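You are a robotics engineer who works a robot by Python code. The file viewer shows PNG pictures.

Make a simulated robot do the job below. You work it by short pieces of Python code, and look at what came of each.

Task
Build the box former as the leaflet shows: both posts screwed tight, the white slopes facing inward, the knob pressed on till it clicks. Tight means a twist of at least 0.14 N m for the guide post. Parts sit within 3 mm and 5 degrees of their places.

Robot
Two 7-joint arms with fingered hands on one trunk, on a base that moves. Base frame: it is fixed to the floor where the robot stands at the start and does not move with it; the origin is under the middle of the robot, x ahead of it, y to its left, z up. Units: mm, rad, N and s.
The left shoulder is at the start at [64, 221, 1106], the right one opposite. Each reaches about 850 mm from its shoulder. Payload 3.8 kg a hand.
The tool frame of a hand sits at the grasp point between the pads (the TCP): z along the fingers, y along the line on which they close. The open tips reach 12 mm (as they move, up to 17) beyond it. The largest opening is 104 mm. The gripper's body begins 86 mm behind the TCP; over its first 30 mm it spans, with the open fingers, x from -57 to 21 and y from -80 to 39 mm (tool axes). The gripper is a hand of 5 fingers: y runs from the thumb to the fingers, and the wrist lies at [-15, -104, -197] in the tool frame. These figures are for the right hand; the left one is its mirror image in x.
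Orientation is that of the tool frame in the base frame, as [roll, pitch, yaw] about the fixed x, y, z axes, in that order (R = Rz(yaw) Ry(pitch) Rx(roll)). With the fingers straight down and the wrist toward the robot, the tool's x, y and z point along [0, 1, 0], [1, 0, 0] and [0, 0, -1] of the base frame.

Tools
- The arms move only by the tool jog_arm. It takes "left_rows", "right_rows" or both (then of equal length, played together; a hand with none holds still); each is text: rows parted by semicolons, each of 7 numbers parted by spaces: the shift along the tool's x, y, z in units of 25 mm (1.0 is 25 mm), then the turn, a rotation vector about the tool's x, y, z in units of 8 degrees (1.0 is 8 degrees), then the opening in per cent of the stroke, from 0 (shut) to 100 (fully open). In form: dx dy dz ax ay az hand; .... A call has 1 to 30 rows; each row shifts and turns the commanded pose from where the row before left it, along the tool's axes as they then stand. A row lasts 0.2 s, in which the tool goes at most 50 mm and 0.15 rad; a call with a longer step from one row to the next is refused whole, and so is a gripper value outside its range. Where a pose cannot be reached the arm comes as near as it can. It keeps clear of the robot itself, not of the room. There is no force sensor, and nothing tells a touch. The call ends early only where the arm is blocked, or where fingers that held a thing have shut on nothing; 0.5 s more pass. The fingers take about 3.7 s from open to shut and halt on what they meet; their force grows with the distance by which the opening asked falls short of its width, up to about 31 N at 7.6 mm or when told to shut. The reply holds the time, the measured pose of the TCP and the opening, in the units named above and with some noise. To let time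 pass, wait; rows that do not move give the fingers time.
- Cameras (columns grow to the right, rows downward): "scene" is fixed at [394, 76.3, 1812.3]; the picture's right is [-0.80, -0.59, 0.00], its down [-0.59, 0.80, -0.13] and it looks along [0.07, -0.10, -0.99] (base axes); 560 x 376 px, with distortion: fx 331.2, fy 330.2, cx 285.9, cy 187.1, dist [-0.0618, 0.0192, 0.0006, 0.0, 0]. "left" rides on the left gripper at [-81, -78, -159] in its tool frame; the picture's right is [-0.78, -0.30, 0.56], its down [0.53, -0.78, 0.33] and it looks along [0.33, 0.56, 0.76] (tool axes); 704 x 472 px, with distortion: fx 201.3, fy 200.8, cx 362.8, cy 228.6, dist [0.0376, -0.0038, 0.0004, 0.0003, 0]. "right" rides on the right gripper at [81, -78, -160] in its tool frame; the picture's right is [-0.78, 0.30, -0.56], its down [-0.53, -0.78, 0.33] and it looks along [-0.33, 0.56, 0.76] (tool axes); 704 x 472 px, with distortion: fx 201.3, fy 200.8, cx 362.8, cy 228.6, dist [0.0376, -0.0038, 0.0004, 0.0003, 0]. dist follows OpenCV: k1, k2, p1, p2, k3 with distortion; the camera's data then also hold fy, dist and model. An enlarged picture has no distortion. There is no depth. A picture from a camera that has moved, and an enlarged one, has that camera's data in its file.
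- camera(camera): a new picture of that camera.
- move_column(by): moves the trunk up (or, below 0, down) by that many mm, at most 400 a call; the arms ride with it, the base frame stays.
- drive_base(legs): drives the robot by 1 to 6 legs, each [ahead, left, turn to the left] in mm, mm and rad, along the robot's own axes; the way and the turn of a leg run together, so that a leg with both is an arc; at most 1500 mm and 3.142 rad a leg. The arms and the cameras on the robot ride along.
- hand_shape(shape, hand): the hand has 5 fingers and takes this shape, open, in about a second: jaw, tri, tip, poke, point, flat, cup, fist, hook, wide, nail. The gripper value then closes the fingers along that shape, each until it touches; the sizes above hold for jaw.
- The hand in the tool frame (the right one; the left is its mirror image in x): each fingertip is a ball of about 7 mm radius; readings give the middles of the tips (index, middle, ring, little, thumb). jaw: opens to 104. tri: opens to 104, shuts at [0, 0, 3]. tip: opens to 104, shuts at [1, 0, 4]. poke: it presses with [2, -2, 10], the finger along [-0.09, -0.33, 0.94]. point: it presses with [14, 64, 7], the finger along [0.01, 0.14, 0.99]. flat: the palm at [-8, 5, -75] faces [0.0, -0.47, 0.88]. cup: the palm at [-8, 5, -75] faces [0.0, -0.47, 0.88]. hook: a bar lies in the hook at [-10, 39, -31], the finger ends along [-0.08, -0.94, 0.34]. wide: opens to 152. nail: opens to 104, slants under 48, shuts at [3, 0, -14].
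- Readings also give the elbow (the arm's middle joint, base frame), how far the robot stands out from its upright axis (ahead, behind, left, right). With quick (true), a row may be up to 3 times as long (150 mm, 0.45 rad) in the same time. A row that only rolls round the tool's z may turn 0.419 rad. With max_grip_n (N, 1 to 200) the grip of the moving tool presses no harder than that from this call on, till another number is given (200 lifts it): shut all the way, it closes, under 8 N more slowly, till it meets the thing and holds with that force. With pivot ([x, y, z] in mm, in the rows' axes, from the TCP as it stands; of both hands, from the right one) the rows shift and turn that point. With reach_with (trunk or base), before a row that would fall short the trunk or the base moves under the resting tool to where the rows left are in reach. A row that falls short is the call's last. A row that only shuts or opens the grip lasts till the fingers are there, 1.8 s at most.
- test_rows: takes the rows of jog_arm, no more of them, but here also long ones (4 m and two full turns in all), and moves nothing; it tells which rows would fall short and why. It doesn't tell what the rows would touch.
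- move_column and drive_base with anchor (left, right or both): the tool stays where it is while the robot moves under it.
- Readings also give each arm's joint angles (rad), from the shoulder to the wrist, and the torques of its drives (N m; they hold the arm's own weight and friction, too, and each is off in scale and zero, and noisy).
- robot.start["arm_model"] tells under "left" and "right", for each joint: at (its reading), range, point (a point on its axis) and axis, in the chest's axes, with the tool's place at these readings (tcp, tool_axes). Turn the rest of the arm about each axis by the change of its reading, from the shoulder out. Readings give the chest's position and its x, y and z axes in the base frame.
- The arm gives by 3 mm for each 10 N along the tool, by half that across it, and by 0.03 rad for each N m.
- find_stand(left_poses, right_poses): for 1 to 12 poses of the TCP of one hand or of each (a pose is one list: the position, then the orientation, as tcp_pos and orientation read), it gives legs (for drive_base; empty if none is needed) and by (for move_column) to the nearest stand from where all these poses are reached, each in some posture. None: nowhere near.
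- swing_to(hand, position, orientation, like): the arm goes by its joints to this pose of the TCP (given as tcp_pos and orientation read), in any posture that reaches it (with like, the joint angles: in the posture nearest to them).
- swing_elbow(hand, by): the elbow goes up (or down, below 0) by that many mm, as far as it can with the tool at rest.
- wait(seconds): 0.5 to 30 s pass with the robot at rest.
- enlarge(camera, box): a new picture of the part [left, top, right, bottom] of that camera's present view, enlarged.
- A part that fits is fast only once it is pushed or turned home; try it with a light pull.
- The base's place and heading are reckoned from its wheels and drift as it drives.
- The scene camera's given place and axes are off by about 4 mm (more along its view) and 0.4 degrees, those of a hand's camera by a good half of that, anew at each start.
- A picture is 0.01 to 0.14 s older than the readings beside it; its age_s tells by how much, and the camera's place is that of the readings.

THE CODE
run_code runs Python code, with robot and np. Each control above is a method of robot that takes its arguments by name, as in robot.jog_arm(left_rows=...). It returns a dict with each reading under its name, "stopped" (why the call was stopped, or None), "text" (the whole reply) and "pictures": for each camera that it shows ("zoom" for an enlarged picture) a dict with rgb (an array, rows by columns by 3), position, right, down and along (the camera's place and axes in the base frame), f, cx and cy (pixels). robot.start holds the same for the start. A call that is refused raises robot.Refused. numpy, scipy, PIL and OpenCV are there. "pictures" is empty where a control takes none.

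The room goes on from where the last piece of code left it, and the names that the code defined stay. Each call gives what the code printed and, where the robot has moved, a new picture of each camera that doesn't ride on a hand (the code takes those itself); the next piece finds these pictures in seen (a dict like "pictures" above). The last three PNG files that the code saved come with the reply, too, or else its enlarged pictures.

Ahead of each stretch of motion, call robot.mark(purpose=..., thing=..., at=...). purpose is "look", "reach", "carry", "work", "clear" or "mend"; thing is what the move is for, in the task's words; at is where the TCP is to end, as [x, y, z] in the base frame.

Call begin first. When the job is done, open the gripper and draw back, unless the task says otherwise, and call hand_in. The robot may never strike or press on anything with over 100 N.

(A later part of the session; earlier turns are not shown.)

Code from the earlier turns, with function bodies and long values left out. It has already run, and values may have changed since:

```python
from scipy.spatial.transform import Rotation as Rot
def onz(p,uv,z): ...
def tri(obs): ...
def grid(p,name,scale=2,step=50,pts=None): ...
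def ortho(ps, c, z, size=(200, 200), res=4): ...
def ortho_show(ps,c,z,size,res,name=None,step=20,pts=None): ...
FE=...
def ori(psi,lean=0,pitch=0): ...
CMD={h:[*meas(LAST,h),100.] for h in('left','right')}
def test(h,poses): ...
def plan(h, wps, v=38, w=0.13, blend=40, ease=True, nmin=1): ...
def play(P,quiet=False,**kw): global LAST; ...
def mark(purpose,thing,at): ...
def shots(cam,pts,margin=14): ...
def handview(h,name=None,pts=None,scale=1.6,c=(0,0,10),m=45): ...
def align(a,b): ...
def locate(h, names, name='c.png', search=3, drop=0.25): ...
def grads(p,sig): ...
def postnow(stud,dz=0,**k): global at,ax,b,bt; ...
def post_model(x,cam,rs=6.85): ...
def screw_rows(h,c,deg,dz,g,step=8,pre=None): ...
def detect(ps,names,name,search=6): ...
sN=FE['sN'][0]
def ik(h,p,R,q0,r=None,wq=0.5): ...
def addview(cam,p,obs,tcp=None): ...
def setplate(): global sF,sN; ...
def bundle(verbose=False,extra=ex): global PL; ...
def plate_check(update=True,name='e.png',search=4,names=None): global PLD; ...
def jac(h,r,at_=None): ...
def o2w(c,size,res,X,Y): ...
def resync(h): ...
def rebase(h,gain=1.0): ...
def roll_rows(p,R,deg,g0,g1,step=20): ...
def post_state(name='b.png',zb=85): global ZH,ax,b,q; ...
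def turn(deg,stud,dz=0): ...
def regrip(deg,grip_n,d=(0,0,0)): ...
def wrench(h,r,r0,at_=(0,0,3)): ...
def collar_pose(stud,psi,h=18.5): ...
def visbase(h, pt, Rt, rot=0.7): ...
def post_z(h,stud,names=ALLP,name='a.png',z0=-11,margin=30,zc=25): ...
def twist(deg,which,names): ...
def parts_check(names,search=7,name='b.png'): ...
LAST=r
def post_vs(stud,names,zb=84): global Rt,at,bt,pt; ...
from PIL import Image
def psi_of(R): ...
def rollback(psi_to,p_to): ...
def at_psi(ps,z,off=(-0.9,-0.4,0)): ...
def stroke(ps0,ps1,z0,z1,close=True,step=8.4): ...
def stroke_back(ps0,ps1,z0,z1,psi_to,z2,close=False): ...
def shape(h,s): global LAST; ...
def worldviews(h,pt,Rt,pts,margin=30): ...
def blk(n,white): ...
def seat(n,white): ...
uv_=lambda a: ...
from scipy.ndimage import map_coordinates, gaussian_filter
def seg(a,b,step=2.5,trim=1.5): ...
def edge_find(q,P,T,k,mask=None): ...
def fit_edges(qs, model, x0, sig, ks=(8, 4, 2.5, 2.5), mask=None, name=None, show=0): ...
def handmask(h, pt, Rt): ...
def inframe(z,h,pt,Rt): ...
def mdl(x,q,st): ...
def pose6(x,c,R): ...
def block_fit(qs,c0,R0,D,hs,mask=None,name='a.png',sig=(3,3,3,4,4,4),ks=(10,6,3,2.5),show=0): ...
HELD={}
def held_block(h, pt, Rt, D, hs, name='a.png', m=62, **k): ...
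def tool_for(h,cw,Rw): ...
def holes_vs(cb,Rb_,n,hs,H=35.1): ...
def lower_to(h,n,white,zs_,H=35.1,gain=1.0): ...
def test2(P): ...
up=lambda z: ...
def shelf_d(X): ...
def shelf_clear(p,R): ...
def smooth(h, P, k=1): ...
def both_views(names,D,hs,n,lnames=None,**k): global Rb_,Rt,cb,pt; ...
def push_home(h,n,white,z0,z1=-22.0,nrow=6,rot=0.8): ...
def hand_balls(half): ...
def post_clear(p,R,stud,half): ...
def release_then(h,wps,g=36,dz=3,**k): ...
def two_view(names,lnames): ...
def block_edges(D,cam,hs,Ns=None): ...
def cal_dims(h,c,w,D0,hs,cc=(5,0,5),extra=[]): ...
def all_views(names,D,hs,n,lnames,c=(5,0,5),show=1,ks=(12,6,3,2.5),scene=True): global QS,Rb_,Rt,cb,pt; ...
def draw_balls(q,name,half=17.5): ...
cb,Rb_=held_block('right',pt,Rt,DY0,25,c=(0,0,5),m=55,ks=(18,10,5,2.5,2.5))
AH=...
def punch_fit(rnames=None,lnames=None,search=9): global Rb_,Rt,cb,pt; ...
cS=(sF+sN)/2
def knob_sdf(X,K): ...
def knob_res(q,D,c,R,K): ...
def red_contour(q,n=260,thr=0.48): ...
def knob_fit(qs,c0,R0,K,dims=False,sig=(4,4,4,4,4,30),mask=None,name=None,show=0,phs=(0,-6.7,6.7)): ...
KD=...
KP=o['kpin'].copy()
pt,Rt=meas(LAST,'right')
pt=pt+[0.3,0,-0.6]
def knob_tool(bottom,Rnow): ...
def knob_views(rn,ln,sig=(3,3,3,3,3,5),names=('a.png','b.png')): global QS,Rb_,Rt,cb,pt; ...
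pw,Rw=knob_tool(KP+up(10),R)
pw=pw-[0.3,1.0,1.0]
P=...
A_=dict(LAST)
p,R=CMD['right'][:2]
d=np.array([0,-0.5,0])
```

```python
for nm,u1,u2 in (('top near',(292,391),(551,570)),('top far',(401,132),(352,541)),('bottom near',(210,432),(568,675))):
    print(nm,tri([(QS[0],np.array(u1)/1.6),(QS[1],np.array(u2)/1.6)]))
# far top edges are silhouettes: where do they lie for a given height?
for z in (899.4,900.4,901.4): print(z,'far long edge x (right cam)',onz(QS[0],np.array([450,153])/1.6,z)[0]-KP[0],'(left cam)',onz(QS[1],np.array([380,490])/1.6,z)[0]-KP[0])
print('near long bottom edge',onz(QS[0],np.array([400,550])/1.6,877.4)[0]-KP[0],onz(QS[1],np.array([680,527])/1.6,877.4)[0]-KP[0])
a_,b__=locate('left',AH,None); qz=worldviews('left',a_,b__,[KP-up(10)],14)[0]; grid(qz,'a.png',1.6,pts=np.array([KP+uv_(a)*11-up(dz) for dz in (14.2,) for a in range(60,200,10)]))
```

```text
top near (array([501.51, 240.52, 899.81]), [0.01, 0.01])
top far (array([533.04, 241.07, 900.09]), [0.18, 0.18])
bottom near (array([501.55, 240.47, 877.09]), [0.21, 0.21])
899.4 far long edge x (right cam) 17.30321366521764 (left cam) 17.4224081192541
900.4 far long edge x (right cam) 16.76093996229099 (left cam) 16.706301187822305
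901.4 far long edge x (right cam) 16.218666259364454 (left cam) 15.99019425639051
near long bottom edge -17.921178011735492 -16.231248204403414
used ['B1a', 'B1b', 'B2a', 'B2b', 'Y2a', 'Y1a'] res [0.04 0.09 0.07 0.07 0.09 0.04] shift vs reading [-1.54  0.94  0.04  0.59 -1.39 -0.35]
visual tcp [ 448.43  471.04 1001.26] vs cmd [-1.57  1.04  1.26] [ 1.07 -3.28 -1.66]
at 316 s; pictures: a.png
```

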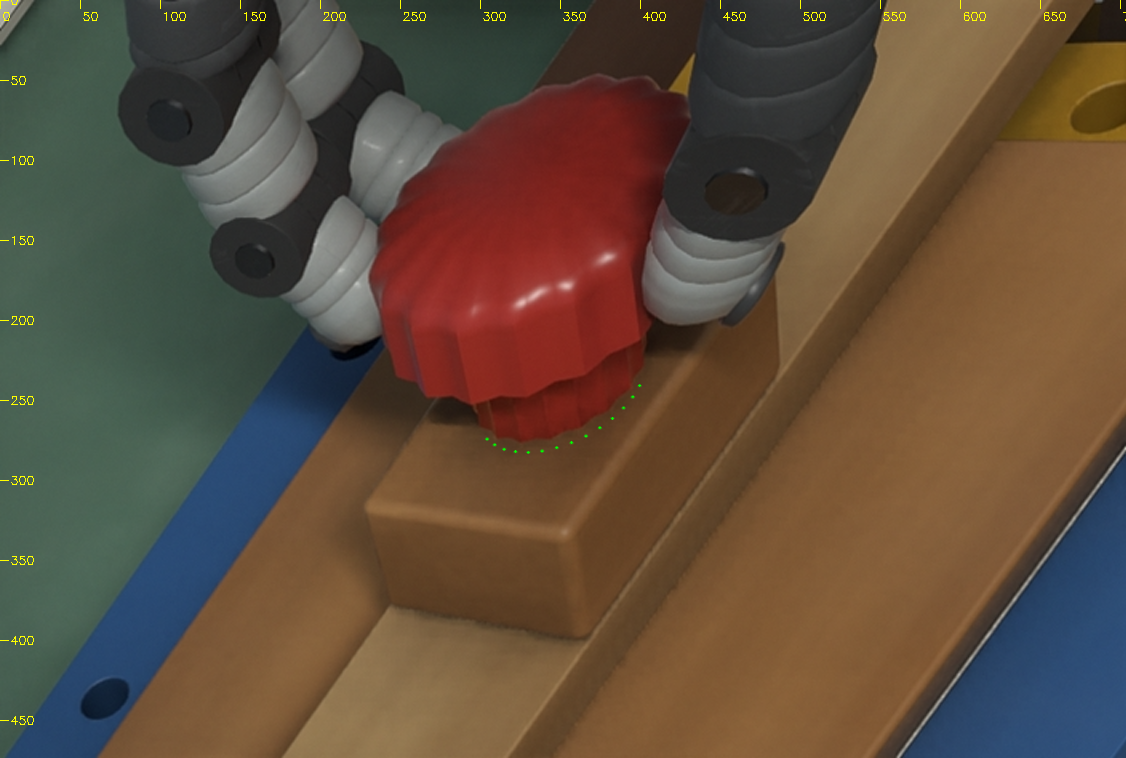

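```python
p,R=CMD['right'][:2]
r=play({'right':[(p-up(z),R,0) for z in (2,4.5,7)]})
knob_views(AH,AH); wrench('right',LAST,A_)
```

```text
right t 317.1 stop None pos [515.4 215.8 929.9] err [ 1.05 -0.66 18.3 ] rot err mrad [ 8.29 -9.93  0.04] w 29.4
   q [1.841, -0.243, -1.609, 1.206, 1.0, -1.463, 1.499] tau [1.86, 0.52, -2.23, 0.11, 1.78, -0.41, -0.2] elbow [338.9, -120.7, 1126.5] chest [20.9, -1.5, 1114.5]
   tips [[7.9, 22.7, 3.4], [-9.9, 22.5, 2.9], [-24.0, -3.9, -65.5], [-36.6, -4.9, -70.5], [-1.2, -22.8, 2.6]]
used ['B1b', 'B2a', 'Y2a', 'Y1a'] res [0.05 0.11 0.15 0.01] shift vs reading [ 0.58  0.28 -0.21  0.49 -1.23 -1.64]
visual tcp [513.98 217.78 928.8 ] vs cmd [-0.37  1.32 17.2 ] [ 9.34 -9.24 -1.45]
used ['B1b', 'B2a', 'B2b', 'Y2a', 'Y1a'] res [0.05 0.06 0.09 0.16 0.02] shift vs reading [-0.91  0.7  -1.03  0.73 -1.99  1.42]
visual tcp [ 447.25  470.29 1002.04] vs cmd [-2.75  0.29  2.04] [ 0.92 -4.51 -2.33]
knob fit [(145, 133, 0.1), (208, 165, 0.16)] sd [0.06 0.06 0.09 0.07 0.07 0.14]
in hand [-1.01  2.35 27.75] moved [ 0.06 -0.04 -0.79] [-0.02 -0.11  0.29]
stem bottom vs pin top [ -0.14   0.22 -12.48] axis tilt [-0.39  0.39]
on hand, tool axes: F [  3.68   2.08 -28.41] M [ 0.56 -0.67  0.3 ] | 4-dof F [  0.35  -0.01 -28.13] Mz(world) 0.003 res [ 0.31  0.26 -0.25  0.44 -0.07  0.02  0.  ]
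at 317 s; pictures: scene, a.png, b.png
```

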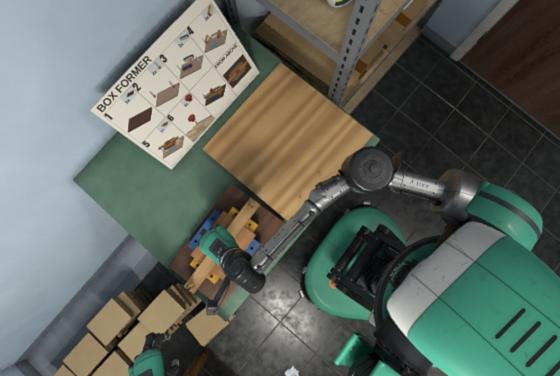

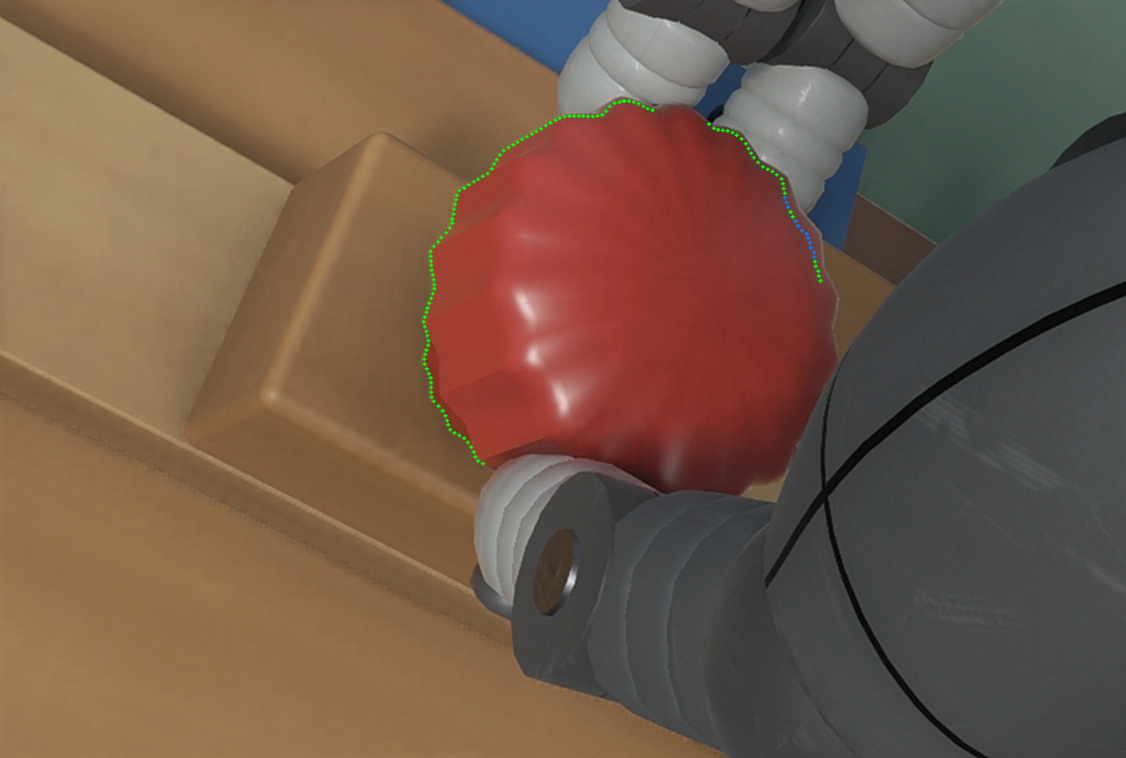

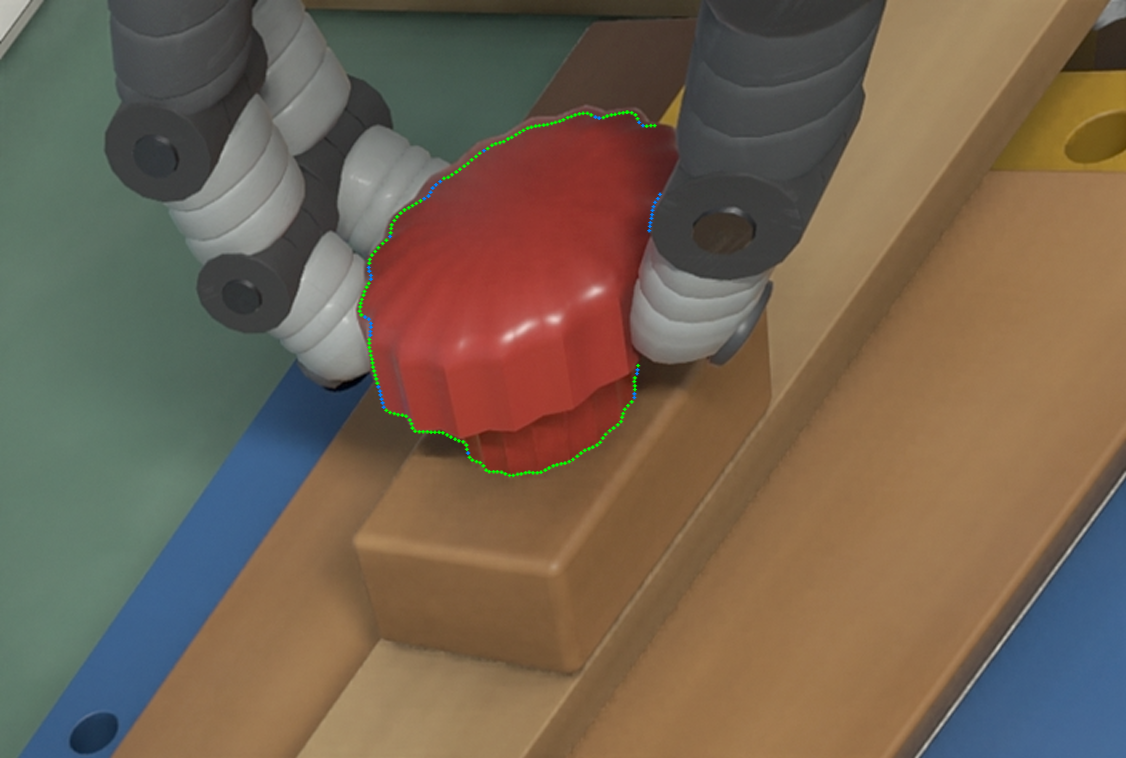

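```python
a_,b__=locate('left',AH,None); q0=worldviews('left',a_,b__,[KP+[0,40,-25]],50)[0]
p,R=CMD['right'][:2]
mark('work','knob',p+up(24)); r=play({'right':[(p+up(z),R,0) for z in (4,10,15,18,20,22,24)]})
knob_views(AH,AH); wrench('right',LAST,A_)
a_,b__=locate('left',AH,None); q1=worldviews('left',a_,b__,[KP+[0,40,-25]],50)[0]
def rise(q0,q1,c,z,size):
    g=lambda q,z:(lambda a:a-gaussian_filter(a,6))(ortho(q,c,z,size,5).astype(float).mean(2)); A=g(q0,z); zz=np.arange(-2,9,0.1)
    sc=[np.corrcoef(A.ravel(),g(q1,z+d_).ravel())[0,1] for d_ in zz]; return round(zz[np.argmax(sc)],1),round(max(sc),2)
print('punch rose',rise(q0,q1,(KP[0]-12,KP[1]+22),901,(14,14)),'blue block rose',rise(q0,q1,FE['B2b'][0][:2],857.4,(14,14)))
```

```text
used ['B1b', 'B2a', 'B2b', 'Y2a', 'Y1a'] res [0.05 0.06 0.09 0.16 0.03] shift vs reading [-0.92  0.7  -1.03  0.72 -2.    1.44]
visual tcp [ 447.25  470.29 1002.04] vs cmd [-2.75  0.29  2.04] [ 0.92 -4.51 -2.3 ]
right t 318.9 stop None pos [516.3 217.6 935.3] err [ 1.95  1.14 -0.3 ] rot err mrad [ 4.29  3.07 -1.83] w 27.6
   q [1.854, -0.243, -1.59, 1.21, 1.011, -1.487, 1.487] tau [17.72, 2.1, 9.17, -0.78, -1.76, 0.17, 0.11] elbow [339.2, -121.1, 1130.8] chest [25.3, -0.2, 1113.5]
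   tips [[7.9, 22.7, 3.4], [-9.5, 23.5, 3.9], [-24.0, -3.9, -65.5], [-36.6, -4.9, -70.5], [-0.3, -22.2, 3.2]]
used ['B1b', 'B2a', 'Y2a', 'Y1a'] res [0.03 0.11 0.18 0.03] shift vs reading [-1.19  1.93 -1.02  0.63 -0.73  1.45]
visual tcp [514.29 218.23 935.91] vs cmd [-0.06  1.78  0.3 ] [ 1.62  1.22 -1.32]
used ['B1a', 'B1b', 'B2a', 'B2b', 'Y2a', 'Y1a'] res [0.05 0.14 0.1  0.07 0.15 0.04] shift vs reading [-1.32 -0.5  -0.08  1.16 -2.19  0.3 ]
visual tcp [ 450.49  471.95 1000.36] vs cmd [0.49 1.95 0.36] [-0.82 -2.34 -1.53]
knob fit [(146, 129, 0.12), (202, 167, 0.15)] sd [0.06 0.06 0.09 0.07 0.07 0.14]
in hand [-0.86  2.49 29.67] moved [0.16 0.15 1.92] [-0.68 -0.04  0.24]
stem bottom vs pin top [ 0.06  0.64 -7.32] axis tilt [-0.46  0.87]
on hand, tool axes: F [6.49 3.52 7.65] M [ 0.68 -1.14  0.53] | 4-dof F [0.97 0.72 8.03] Mz(world) 0.023 res [ 0.04  0.68 -0.11  0.56 -0.07  0.05  0.  ]
used ['B1a', 'B1b', 'B2a', 'B2b', 'Y2a', 'Y1a'] res [0.07 0.14 0.1  0.06 0.11 0.04] shift vs reading [-1.35 -0.45 -0.07  0.96 -2.21  0.32]
visual tcp [ 450.46  472.   1000.36] vs cmd [0.46 2.   0.36] [-1.02 -2.36 -1.5 ]
punch rose (np.float64(4.5), np.float64(0.79)) blue block rose (np.float64(-0.1), np.float64(0.98))
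at 319 s; pictures: scene, a.png, b.png
```

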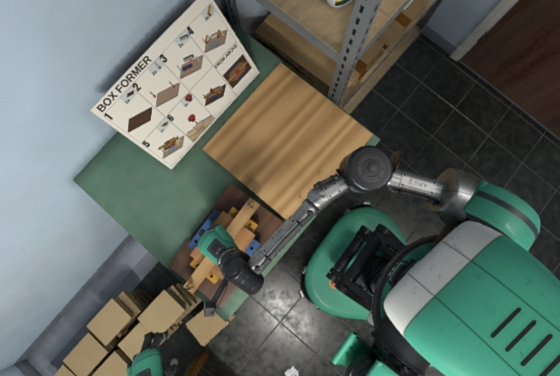

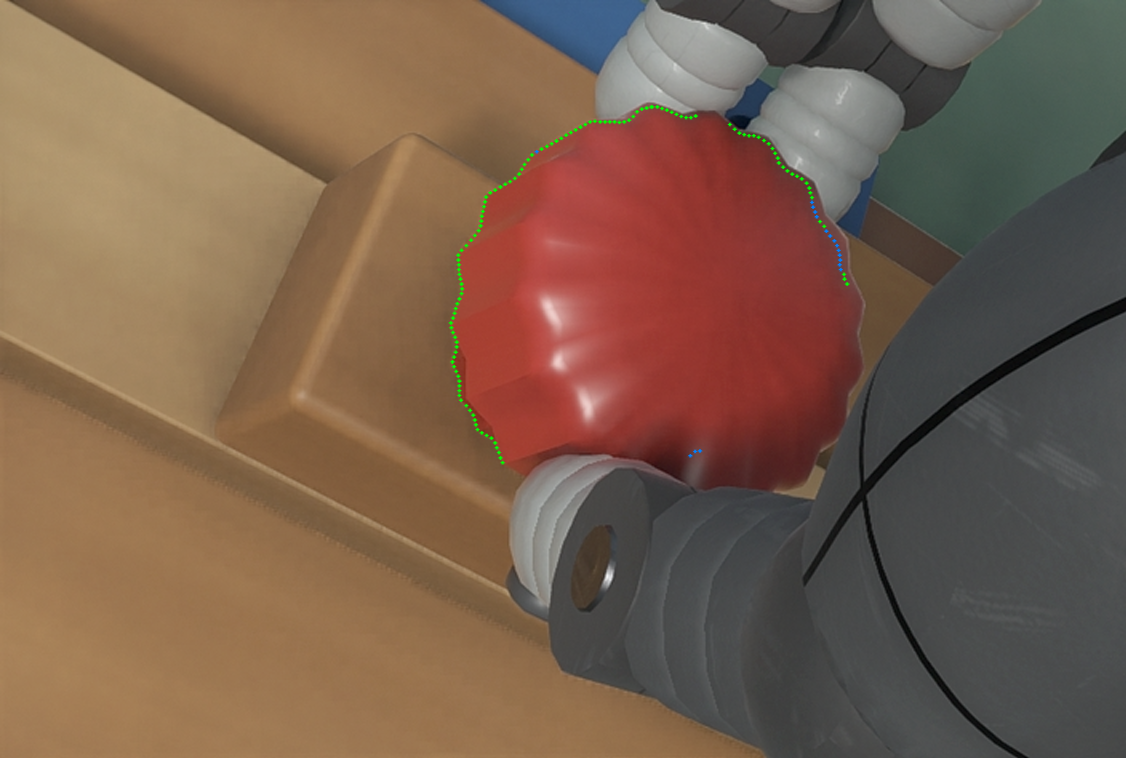

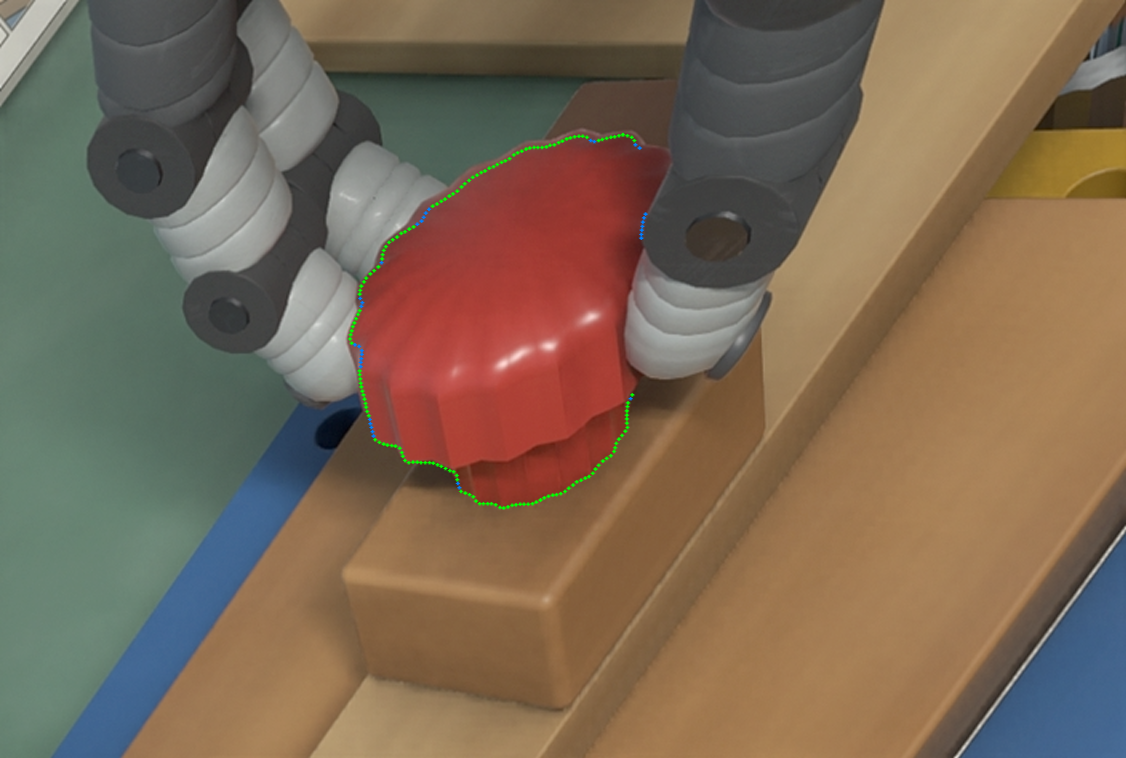

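```python
p,R=CMD['right'][:2]; d=np.array([0,-0.3,0])
mark('work','knob',p-up(9)); r=play({'right':[(p+d-up(z),R,0) for z in (2.5,5,7.5,9.5)]})
if not r['stopped']:
    p,R=CMD['right'][:2]; rest=np.array([420,0,1030.])
    P=release_then('right',[(p+up(75),R,58),(rest,ori(15),60)],g=52,dz=1,v=30,blend=35); print(test('right',P)[:40],min(post_clear(q[0],q[1],sN,38) for q in P))
    mark('clear','knob',rest); r=play({'right':P})
    parts_check(AH,3,'c.png')
    a_,b__=locate('left',AH,None); pt,Rt=locate('right',AH,None)
    qs=worldviews('left',a_,b__,[KP],30)+worldviews('right',pt,Rt,[KP],30)+shots('scene',[KP],30)[1]
    c2,R2_,_=knob_fit(qs,KP-up(12.4),Rb_,KD,sig=(3,3,3,3,3,5),phs=(0,)); print('knob stem vs pin top',c2-KP,np.degrees(R2_[:2,2]))
    grid(worldviews('left',a_,b__,[np.r_[cS[:2],870]],120)[0],'a.png',1.6); grid(worldviews('right',pt,Rt,[np.r_[cS[:2],870]],120)[0],'b.png',1.6)
    f,zs=shots('scene',[[x,y,860] for x in (440,520,590) for y in (70,150,220,290,360)],margin=45); ortho_show(zs,cS[:2],857.4,(400,260),2.8,'d.png')
```

```text
right t 320.0 stop None pos [515.3 216.4 931.4] err [0.95 0.24 5.3 ] rot err mrad [ 6.29  1.07 -1.85] w 27.6
   q [1.84, -0.243, -1.597, 1.208, 1.0, -1.477, 1.491] tau [13.31, 2.53, 5.9, -1.09, -1.21, -0.01, 0.04] elbow [339.4, -121.7, 1128.9] chest [23.6, -0.2, 1111.3]
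   tips [[7.9, 22.7, 3.4], [-9.5, 23.5, 3.9], [-24.0, -3.9, -65.5], [-36.6, -4.9, -70.5], [-0.3, -22.2, 3.2]]
every row is in reach
right fingertips a 83.4
right t 323.5 stop None pos [ 423.2   -0.2 1031.8] err [ 3.2 -0.2  1.8] rot err mrad [-4.02 -0.46 -0.6 ] w 60.4
   q [1.967, 0.606, -1.351, 2.18, 1.278, -1.588, 1.299] tau [12.4, -0.39, 7.35, -2.27, -0.66, 0.05, -0.04] elbow [313.6, -363.4, 1163.6] chest [26.2, -0.4, 1112.7]
   tips [[9.0, 38.5, 3.1], [-9.2, 38.5, 3.8], [-25.1, -6.4, -56.3], [-37.6, -7.5, -62.2], [0.0, -39.8, 1.7]]
B1a [587.87 177.23 857.38] moved [-0.    0.02  0.  ]
B1b [587.42 257.08 857.34] moved [0.01 0.   0.  ]
B2a [446.74 176.63 857.37] moved [0.02 0.02 0.  ]
B2b [446.38 256.59 857.37] moved [ 0.01 -0.01  0.  ]
Y2a [492.95 125.67 857.37] moved [0.02 0.02 0.  ]
Y2b [542.81 126.63 857.37] moved [-0.11  0.08  0.  ]
Y1a [490.88 306.91 857.37] moved [ 0.01 -0.    0.  ]
Y1b [540.8  307.32 857.37] moved [-0.03  0.01  0.  ]
used ['B1a', 'B1b', 'B2a', 'B2b', 'Y2a', 'Y1a'] res [0.01 0.04 0.05 0.06 0.16 0.01] shift vs reading [-0.69  0.16 -0.24 -0.16 -1.33  0.38]
visual tcp [ 450.07  471.46 1000.45] vs cmd [0.07 1.46 0.45] [-0.1  -2.22 -2.19]
used ['B1a', 'B2a', 'B2b', 'Y2a', 'Y1a'] res [0.03 0.11 0.07 0.13 0.07] shift vs reading [ 0.07  0.17 -0.03 -0.84 -0.12  0.54]
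visual tcp [ 421.61    0.01 1032.96] vs cmd [1.61 0.01 2.96] [-4.23  0.99 -1.52]
knob fit [(260, 242, 0.1), (260, 243, 0.09), (260, 181, 0.18)] sd [0.02 0.02 0.02 0.05 0.05 0.08]
knob stem vs pin top [  0.21   0.43 -12.18] [-0.09  0.03]
at 324 s; pictures: scene, a.png, b.png, d.png
```

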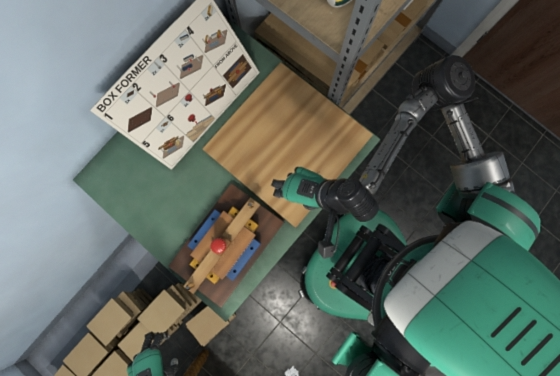

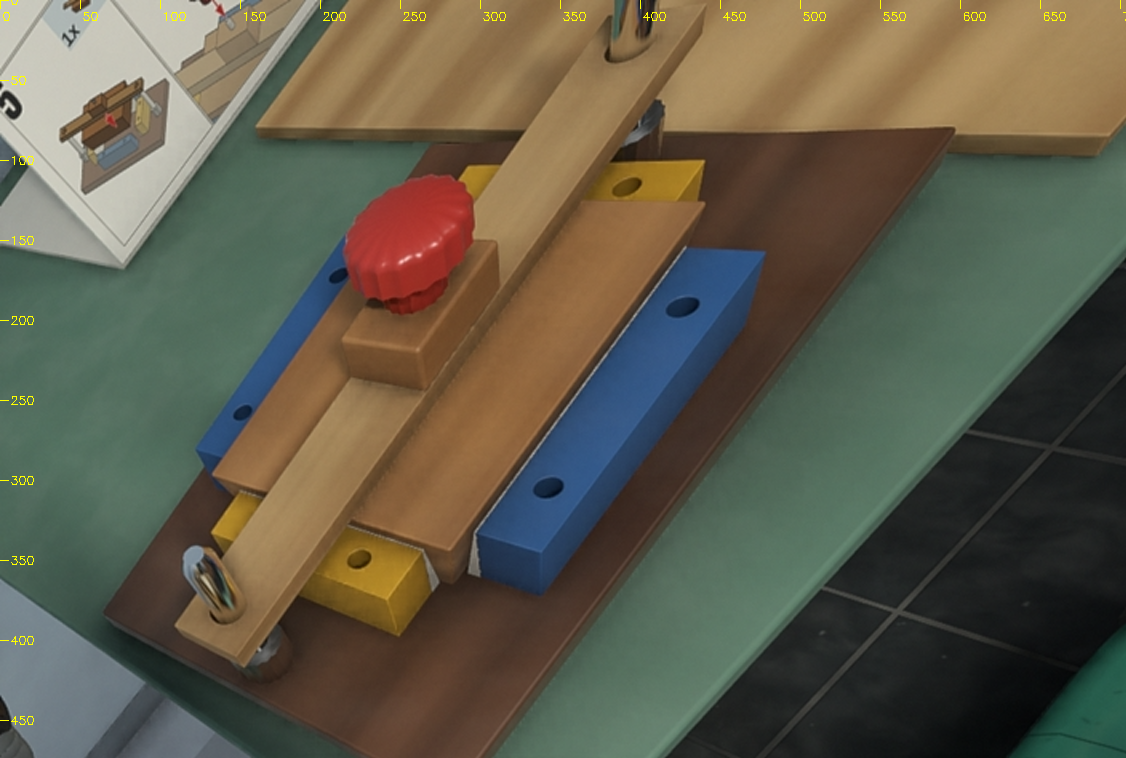

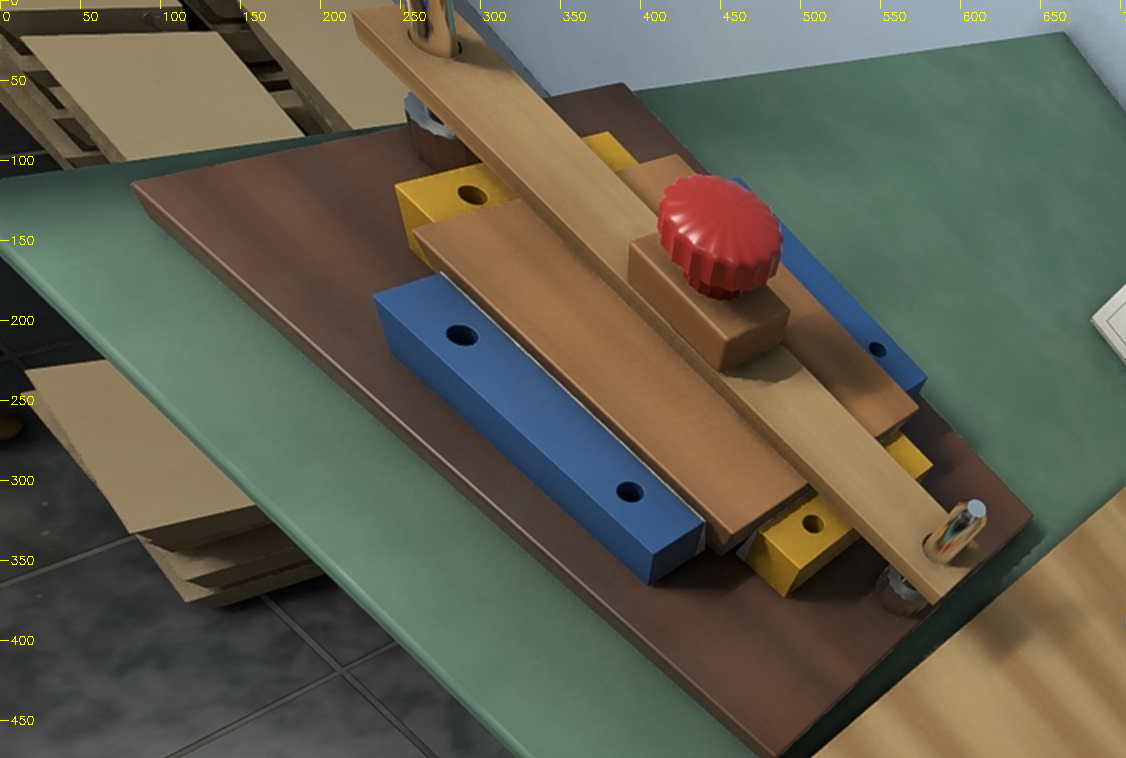

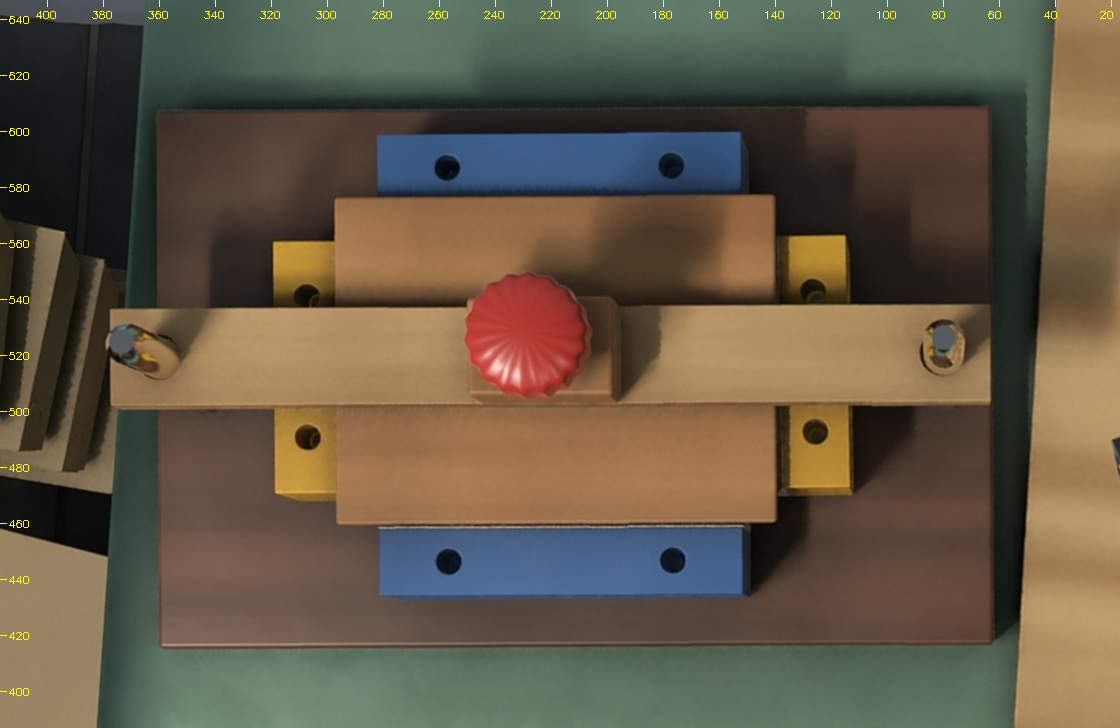

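```python
z=robot.enlarge(camera='right',box=[250,0,620,260])['pictures']['zoom']; Image.fromarray(z['rgb']).resize((1126,755)).save('a.png')
z=robot.enlarge(camera='scene',box=[165,0,275,110])['pictures']['zoom']; Image.fromarray(z['rgb']).resize((1120,752)).save('b.png')
```

```text
at 324 s; pictures: a.png, b.png
```

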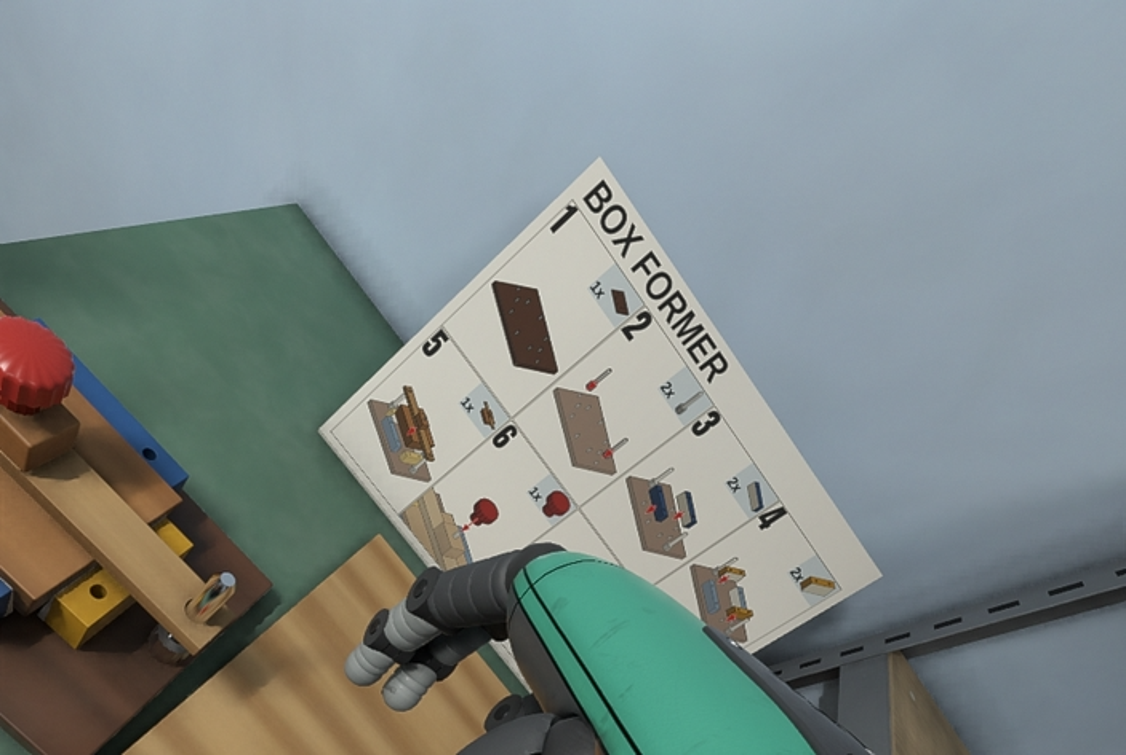

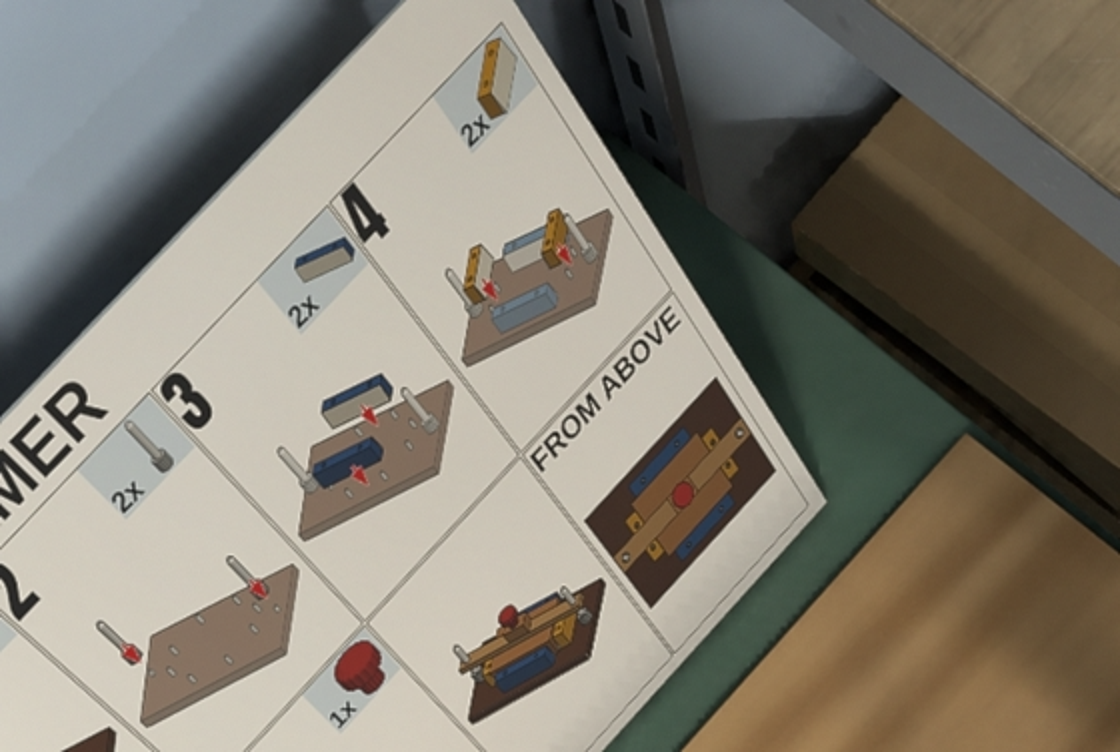

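Request:
hand_in()

```text
Handed in.
```

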